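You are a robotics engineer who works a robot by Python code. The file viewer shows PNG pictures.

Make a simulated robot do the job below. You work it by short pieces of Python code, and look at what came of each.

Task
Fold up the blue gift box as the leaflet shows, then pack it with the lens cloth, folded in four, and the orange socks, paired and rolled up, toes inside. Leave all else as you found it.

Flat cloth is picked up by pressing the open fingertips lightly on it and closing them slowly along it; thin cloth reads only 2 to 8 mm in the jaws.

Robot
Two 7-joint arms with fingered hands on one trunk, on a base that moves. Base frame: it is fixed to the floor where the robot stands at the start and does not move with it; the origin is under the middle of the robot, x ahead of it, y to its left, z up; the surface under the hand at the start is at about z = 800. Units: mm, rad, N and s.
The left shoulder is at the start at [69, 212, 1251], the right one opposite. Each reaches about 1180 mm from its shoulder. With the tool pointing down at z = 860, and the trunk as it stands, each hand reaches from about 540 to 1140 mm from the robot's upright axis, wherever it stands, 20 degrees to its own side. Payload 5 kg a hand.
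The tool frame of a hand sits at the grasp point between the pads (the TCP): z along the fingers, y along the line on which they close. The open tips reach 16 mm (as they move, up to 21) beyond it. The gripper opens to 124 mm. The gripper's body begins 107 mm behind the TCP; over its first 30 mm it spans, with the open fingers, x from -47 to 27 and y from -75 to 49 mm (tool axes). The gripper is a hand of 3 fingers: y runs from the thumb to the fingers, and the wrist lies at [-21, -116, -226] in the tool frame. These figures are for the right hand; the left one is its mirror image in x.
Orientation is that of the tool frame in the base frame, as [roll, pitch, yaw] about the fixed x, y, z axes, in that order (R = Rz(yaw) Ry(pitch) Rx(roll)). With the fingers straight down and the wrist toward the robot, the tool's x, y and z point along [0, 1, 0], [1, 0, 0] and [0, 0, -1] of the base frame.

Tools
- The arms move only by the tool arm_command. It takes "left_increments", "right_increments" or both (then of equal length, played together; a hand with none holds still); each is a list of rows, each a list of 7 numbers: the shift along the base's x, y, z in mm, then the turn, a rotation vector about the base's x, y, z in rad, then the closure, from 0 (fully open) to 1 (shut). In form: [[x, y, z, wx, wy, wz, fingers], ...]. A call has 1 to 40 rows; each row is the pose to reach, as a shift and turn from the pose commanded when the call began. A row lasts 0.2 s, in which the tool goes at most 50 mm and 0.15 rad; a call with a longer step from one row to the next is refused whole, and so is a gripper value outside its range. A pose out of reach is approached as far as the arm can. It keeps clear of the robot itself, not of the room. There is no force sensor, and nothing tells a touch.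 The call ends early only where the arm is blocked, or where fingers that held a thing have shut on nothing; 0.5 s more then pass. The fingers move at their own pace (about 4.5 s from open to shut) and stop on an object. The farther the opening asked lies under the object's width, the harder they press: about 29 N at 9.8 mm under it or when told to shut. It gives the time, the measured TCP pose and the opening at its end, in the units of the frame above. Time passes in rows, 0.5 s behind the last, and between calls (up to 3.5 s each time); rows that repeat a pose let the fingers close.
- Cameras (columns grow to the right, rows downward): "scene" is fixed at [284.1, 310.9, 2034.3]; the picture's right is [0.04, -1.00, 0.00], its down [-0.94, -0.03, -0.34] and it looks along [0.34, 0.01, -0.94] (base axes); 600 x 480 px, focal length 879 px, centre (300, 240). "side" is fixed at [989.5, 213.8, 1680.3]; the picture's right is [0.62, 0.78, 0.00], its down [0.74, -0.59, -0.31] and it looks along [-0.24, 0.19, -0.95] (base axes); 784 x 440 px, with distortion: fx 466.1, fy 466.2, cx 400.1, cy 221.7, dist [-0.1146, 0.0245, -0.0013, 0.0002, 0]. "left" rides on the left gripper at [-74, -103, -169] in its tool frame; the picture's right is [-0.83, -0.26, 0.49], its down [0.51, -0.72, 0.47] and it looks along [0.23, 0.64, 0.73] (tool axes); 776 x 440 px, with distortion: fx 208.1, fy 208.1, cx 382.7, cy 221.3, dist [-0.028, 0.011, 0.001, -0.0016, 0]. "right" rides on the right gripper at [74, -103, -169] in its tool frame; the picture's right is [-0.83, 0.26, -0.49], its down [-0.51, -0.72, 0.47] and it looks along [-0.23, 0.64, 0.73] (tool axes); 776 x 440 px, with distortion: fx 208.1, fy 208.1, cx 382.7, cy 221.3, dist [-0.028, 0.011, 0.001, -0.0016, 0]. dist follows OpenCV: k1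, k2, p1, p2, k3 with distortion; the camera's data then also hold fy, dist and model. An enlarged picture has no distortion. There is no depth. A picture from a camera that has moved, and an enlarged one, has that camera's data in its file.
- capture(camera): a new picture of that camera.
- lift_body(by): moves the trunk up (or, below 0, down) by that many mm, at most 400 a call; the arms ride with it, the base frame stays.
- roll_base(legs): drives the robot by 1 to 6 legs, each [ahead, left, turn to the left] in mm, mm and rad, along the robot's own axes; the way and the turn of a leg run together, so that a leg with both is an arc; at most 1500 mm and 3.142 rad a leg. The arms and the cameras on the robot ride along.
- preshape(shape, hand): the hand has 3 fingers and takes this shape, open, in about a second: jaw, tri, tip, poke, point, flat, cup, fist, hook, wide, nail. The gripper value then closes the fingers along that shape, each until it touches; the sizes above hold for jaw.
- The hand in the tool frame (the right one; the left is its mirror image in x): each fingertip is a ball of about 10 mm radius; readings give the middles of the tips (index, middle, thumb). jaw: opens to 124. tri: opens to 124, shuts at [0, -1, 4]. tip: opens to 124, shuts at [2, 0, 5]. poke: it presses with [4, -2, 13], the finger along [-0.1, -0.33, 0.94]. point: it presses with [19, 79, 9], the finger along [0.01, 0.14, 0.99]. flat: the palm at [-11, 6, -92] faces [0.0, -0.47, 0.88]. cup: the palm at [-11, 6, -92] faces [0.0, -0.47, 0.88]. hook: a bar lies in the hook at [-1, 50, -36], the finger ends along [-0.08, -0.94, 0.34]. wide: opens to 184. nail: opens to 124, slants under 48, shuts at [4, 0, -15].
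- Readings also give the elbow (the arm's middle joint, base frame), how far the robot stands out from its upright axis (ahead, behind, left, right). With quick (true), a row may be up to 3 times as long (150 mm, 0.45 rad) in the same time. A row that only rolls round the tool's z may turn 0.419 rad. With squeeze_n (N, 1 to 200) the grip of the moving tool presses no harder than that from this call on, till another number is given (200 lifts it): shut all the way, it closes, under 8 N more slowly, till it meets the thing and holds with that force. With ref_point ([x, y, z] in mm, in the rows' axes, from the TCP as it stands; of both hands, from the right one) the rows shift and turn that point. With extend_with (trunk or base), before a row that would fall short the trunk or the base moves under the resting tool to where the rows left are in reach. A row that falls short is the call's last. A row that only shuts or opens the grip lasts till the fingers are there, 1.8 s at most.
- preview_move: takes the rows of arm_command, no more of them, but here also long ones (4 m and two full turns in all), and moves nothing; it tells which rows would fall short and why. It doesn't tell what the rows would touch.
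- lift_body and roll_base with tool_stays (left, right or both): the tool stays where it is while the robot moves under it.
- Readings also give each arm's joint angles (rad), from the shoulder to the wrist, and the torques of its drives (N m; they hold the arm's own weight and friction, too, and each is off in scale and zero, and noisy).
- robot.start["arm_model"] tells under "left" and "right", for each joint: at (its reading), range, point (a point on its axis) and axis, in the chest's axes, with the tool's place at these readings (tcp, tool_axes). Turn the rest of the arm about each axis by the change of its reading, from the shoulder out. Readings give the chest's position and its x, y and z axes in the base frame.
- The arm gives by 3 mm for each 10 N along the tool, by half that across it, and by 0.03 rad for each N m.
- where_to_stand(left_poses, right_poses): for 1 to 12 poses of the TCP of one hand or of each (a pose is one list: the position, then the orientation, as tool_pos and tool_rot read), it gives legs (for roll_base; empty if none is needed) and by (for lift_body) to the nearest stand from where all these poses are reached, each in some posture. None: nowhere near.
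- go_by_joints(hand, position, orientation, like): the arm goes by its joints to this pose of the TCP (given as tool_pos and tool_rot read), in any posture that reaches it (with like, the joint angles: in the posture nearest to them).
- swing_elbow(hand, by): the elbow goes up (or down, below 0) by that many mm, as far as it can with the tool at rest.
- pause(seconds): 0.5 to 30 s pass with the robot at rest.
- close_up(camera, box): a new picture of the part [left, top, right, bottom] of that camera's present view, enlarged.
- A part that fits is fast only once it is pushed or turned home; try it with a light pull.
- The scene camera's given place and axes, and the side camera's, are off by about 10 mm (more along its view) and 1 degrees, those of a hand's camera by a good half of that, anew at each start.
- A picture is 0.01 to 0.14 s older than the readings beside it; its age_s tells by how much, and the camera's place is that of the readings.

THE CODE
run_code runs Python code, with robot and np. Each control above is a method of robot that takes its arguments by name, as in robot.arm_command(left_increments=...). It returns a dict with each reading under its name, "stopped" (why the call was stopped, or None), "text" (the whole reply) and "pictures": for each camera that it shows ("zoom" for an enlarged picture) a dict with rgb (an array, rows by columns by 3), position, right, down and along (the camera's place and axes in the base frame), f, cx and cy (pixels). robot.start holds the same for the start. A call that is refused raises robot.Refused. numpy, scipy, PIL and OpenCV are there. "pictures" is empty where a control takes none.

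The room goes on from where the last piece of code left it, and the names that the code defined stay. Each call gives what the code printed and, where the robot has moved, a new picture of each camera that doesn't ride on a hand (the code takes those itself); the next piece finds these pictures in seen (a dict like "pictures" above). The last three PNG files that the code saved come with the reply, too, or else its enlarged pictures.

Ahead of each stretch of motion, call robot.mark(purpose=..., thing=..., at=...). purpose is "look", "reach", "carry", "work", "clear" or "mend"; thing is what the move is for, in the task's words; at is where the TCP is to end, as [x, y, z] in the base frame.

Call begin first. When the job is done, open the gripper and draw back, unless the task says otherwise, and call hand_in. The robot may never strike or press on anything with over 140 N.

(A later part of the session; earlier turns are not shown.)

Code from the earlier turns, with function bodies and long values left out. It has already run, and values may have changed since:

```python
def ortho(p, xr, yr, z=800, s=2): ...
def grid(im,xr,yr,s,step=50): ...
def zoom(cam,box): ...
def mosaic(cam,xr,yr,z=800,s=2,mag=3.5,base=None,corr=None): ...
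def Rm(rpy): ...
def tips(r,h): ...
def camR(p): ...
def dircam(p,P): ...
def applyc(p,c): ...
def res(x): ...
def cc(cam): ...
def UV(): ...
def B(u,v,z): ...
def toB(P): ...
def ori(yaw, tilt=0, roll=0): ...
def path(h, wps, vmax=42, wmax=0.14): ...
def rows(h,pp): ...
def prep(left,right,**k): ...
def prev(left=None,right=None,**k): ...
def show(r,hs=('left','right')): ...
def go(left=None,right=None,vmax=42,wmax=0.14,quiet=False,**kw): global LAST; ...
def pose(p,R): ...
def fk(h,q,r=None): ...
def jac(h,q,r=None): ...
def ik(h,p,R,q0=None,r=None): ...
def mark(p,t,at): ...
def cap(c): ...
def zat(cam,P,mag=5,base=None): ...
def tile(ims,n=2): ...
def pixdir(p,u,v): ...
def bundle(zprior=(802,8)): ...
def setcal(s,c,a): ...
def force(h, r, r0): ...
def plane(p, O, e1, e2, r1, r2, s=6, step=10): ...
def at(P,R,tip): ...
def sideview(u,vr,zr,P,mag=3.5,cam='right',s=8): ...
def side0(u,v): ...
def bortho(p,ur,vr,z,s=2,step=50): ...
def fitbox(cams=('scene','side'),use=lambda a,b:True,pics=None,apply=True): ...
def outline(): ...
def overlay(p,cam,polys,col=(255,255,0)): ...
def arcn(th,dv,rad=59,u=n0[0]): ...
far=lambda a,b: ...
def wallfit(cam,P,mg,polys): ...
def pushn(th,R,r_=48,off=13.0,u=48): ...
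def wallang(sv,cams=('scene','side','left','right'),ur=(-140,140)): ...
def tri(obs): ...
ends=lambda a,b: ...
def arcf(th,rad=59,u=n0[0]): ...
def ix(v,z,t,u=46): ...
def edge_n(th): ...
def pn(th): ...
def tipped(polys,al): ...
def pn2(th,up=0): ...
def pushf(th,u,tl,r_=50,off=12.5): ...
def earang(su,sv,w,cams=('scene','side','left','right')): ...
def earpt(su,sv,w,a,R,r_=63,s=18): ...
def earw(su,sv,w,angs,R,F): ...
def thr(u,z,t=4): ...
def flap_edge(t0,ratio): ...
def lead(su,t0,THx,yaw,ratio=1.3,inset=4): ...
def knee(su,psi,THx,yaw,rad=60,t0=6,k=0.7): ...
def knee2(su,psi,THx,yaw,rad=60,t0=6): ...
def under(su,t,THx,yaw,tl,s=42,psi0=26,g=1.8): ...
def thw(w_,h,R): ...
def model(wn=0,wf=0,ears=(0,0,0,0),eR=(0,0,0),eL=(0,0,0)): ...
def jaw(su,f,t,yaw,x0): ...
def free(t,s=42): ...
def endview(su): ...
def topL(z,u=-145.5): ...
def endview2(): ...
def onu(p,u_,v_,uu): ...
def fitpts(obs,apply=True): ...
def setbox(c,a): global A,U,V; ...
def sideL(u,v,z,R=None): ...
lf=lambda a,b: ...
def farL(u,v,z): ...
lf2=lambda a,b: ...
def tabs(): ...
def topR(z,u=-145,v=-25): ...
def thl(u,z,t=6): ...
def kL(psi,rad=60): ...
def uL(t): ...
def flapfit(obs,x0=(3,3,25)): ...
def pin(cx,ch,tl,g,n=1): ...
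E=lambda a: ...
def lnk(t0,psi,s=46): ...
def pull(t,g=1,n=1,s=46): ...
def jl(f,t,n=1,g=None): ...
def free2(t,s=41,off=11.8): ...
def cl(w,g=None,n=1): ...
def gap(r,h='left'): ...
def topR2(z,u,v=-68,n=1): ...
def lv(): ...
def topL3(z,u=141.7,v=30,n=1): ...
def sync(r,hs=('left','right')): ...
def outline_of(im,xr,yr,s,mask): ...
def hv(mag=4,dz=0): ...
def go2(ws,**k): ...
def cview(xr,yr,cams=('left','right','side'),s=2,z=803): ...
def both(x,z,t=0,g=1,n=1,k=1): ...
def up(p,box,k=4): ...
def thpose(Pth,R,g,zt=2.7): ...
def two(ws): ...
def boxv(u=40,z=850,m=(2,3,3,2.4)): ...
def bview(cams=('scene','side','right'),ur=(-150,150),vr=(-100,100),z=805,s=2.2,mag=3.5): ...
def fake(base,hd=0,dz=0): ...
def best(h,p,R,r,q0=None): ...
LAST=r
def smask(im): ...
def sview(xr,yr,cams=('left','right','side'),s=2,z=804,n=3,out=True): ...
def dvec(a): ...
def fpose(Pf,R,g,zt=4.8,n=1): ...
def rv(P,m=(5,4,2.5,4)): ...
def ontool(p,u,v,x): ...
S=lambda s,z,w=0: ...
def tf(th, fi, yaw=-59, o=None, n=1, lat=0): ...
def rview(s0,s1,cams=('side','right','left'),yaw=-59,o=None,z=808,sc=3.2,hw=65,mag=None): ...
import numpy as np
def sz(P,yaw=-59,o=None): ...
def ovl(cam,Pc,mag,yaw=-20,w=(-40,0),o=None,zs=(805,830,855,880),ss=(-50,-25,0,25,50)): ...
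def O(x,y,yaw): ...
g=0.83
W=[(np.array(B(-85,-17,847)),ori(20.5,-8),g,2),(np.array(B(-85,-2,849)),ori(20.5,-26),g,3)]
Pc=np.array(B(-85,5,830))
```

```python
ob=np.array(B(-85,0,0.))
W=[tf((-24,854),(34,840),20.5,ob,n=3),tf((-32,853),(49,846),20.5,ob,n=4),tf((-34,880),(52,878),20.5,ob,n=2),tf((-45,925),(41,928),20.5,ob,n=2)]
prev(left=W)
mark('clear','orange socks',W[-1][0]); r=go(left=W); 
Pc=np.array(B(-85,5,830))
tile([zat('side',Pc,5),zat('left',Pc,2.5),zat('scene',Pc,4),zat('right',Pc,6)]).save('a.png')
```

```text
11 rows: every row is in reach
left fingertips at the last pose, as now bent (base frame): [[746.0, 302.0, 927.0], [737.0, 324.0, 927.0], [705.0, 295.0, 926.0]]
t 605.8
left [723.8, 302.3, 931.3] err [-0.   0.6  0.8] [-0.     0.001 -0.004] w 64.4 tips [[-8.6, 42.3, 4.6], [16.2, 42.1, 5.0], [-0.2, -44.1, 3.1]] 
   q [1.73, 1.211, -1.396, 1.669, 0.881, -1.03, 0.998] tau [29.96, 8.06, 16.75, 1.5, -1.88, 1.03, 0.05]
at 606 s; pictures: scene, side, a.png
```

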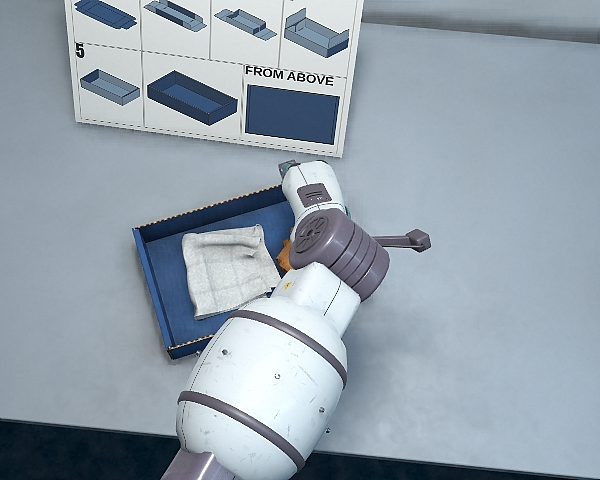

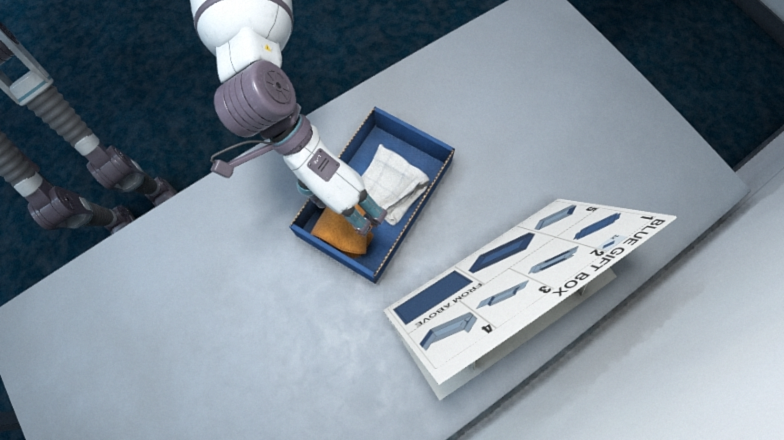

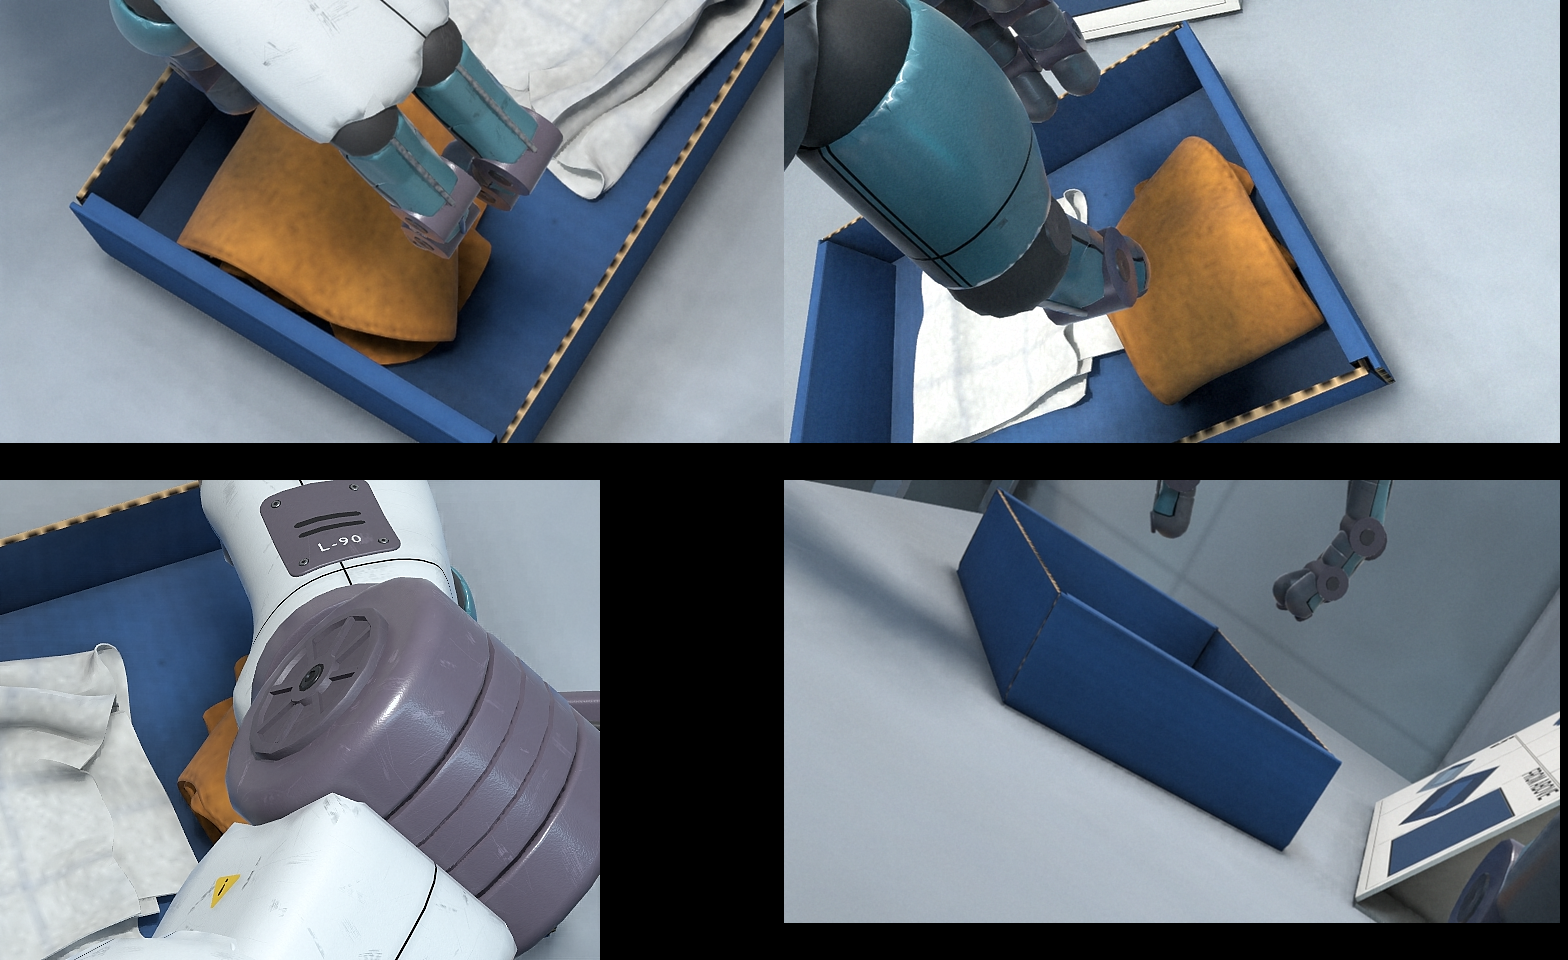

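```python
bview(('side','left','scene'),ur=(-160,0),vr=(-100,100),z=822,s=3.2,mag=5).save('a.png')
bview(('side','left','scene'),ur=(-160,0),vr=(-100,100),z=806,s=3.2,mag=5).save('b.png')
```

```text
at 606 s; pictures: a.png, b.png
```

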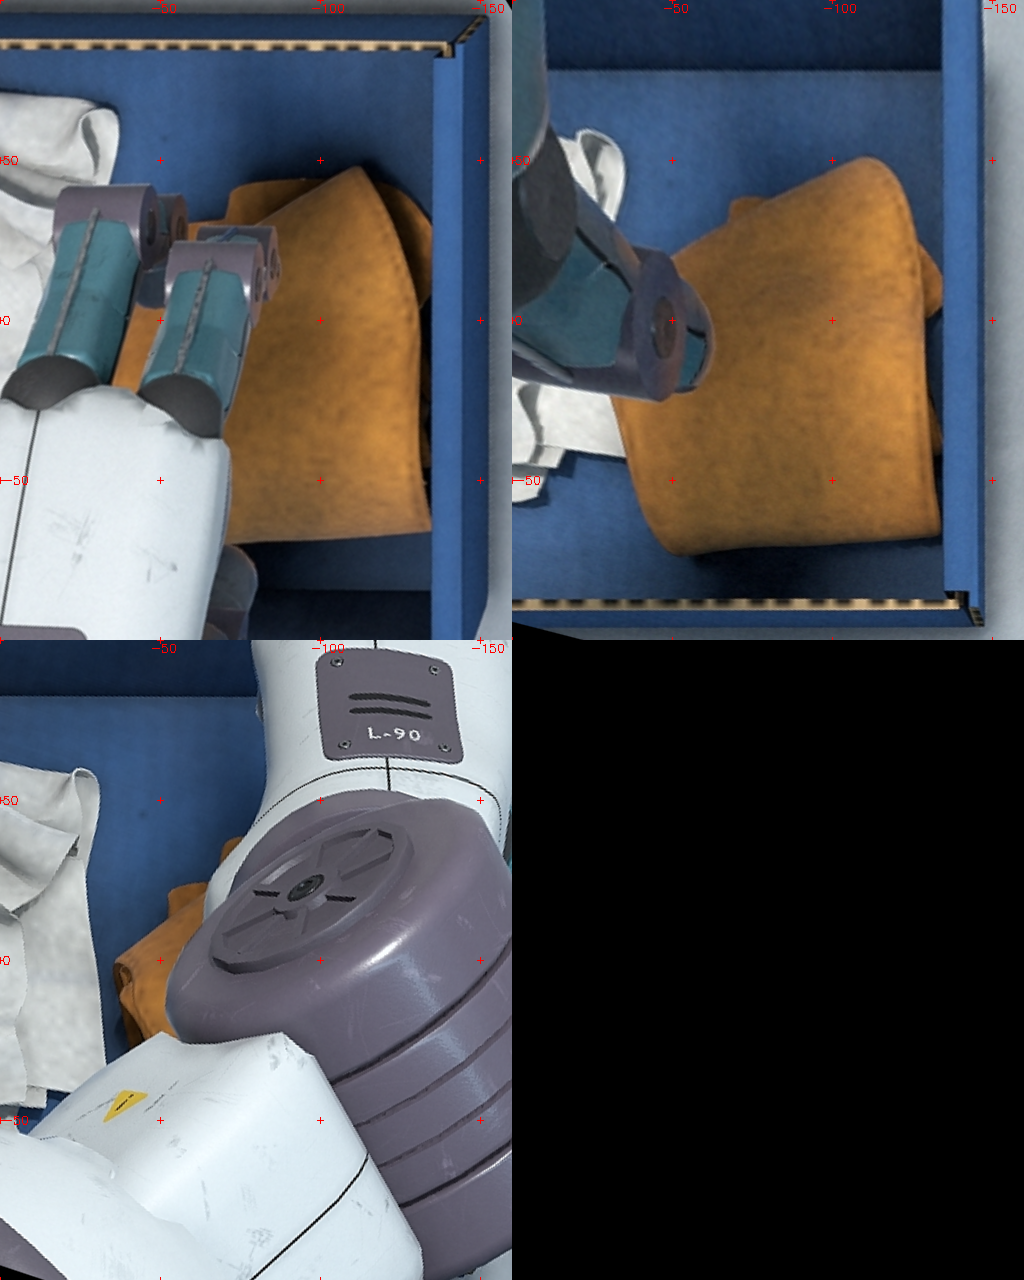

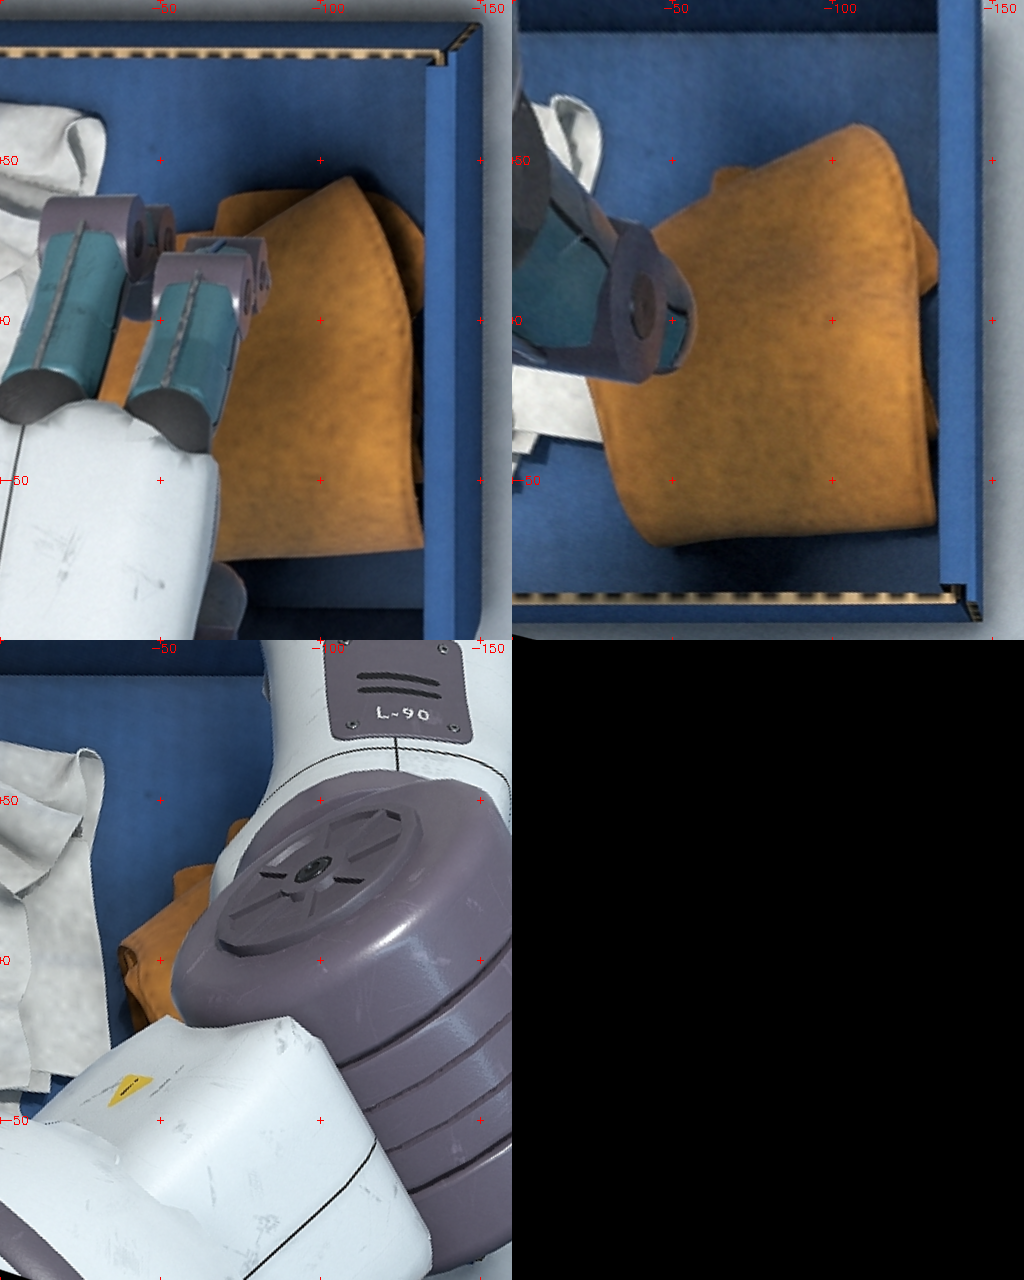

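```python
WL=[(np.array([590.,90,1010]),ori(0,5),0.0,12)]; WR=[(np.array([640.,-360,1000]),ori(50,10),0.0,12)]
prev(left=WL,right=WR)
for h,w in (('left',WL[0]),('right',WR[0])): print(h,best(h,w[0],w[1],LAST))
```

```text
12 rows: every row is in reach
left fingertips at the last pose, as now bent (base frame): [[633.0, 82.0, 1009.0], [633.0, 106.0, 1009.0], [547.0, 91.0, 1003.0]]
right fingertips at the last pose, as now bent (base frame): [[649.0, -333.0, 1000.0], [669.0, -349.0, 1000.0], [623.0, -378.0, 992.0]]
left (array([ 1.75 ,  1.259, -1.318,  2.215,  0.875, -1.202,  1.053]), np.float64(0.004030284441509137), np.float64(0.29778096654781905), array([ 167.852,  448.423, 1209.358]))
right (array([ 1.613,  1.013, -1.155,  1.958,  1.379, -0.883,  0.016]), np.float64(0.0012029619866199273), np.float64(0.5554125430873349), array([ 252.904, -808.266, 1149.748]))
at 606 s; pictures: scene, side
```

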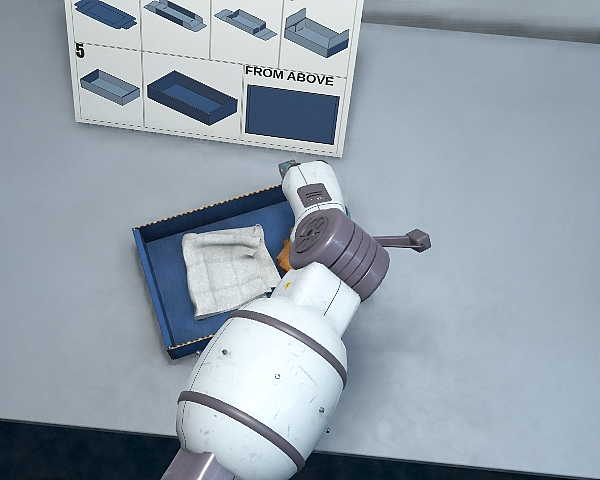

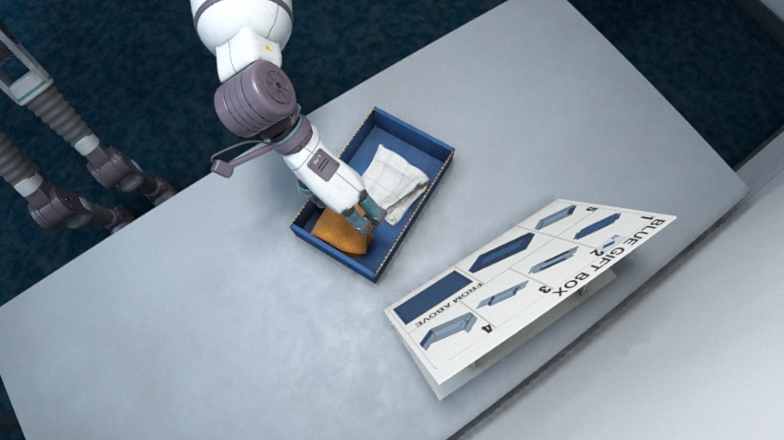

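```python
WL=[(np.array([630.,40,1010]),ori(-5,5),0.0,12)]; WR=[(np.array([740.,-320,980]),ori(75,15),0.0,12)]
mark('clear','orange socks',WL[0][0]); r=go(left=WL,right=WR)
Pc=np.array(B(0,0,830))
tile([zat('side',Pc,2.3),zat('scene',Pc,2.0),zat('side',np.array(B(-85,-10,825)),6),zat('scene',np.array(B(-85,-10,825)),5)]).save('a.png')
tile([zat('left',np.array(B(-60,-10,825)),4),zat('right',np.array(B(-60,-10,825)),6)]).save('b.png')
```

```text
t 609.4
left [630.6, 40.8, 1010.8] err [0.6 0.8 0.8] [ 0.002  0.004 -0.004] w 122.4 tips [[-9.0, 69.2, 5.5], [16.4, 71.7, 5.2], [0.6, -72.5, 1.5]] 
   q [1.82, 1.129, -1.382, 2.122, 0.899, -1.18, 1.002] tau [29.18, 3.47, 15.38, 0.27, -2.02, 0.93, 0.12]
right [740.1, -318.3, 981.4] err [0.1 1.7 1.4] [ 0.004  0.002 -0.003] w 122.4 tips [[9.1, 69.5, 4.2], [-15.3, 70.6, 4.8], [-0.1, -71.8, 2.0]] 
   q [1.775, 0.78, -1.351, 1.461, 2.042, -0.906, -0.874] tau [42.72, 2.7, 18.05, 3.92, 1.32, 0.77, 0.1]
at 609 s; pictures: scene, side, a.png, b.png
```

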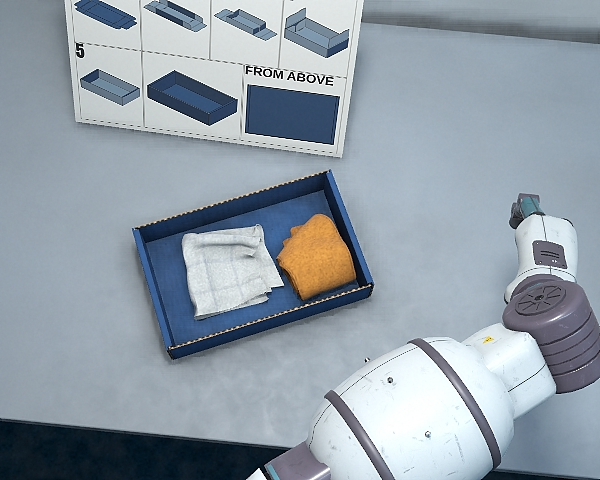

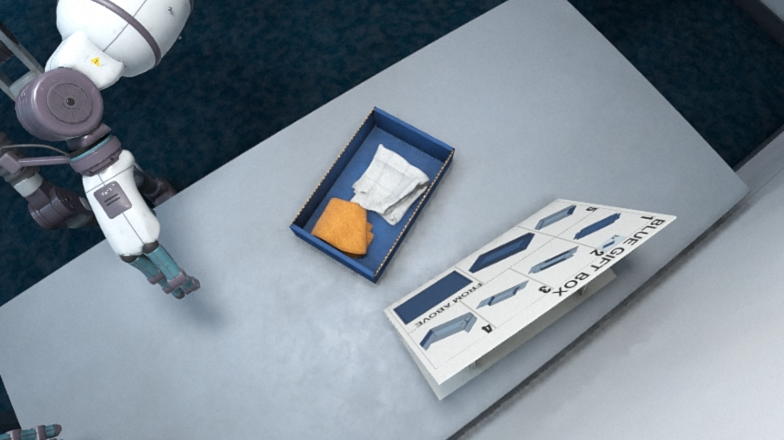

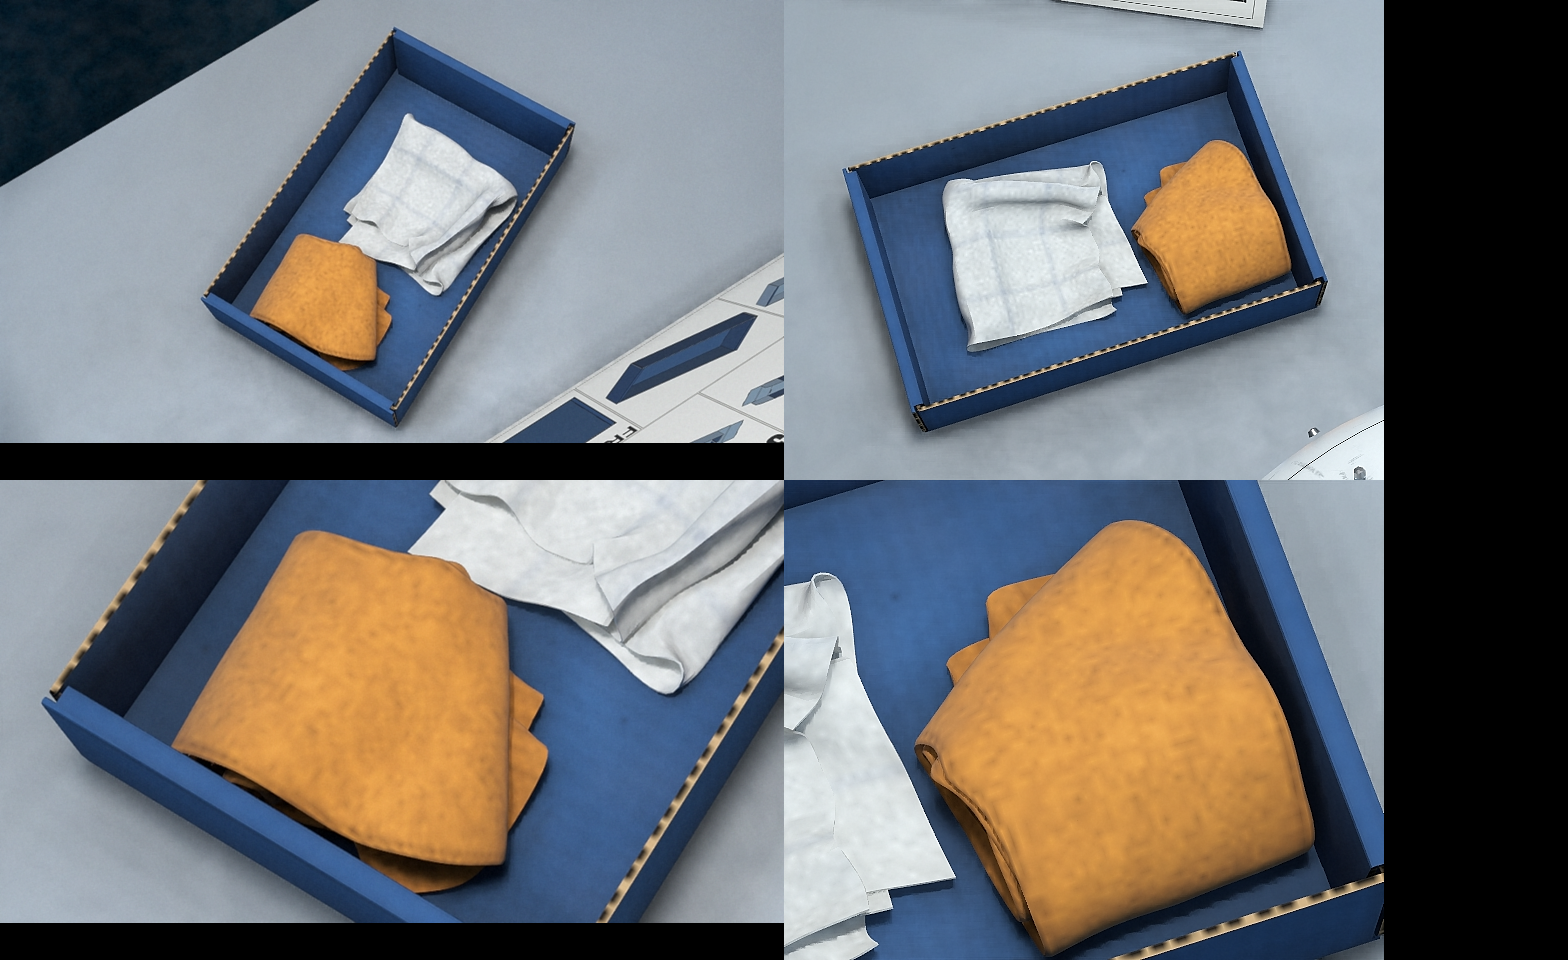

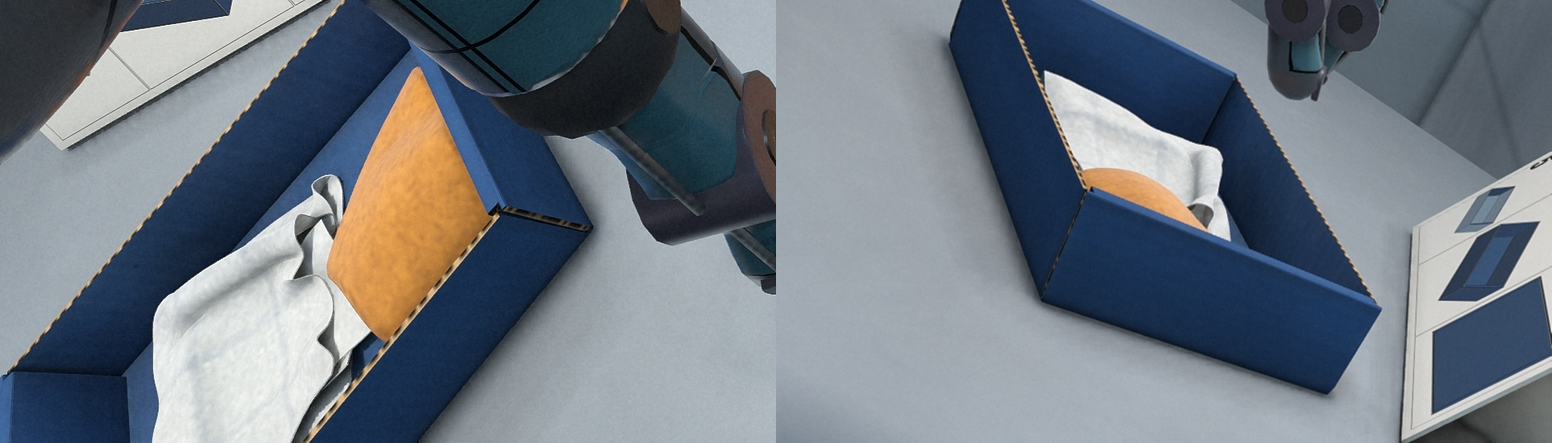

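Request:
hand_in()

```text
Handed in.
```

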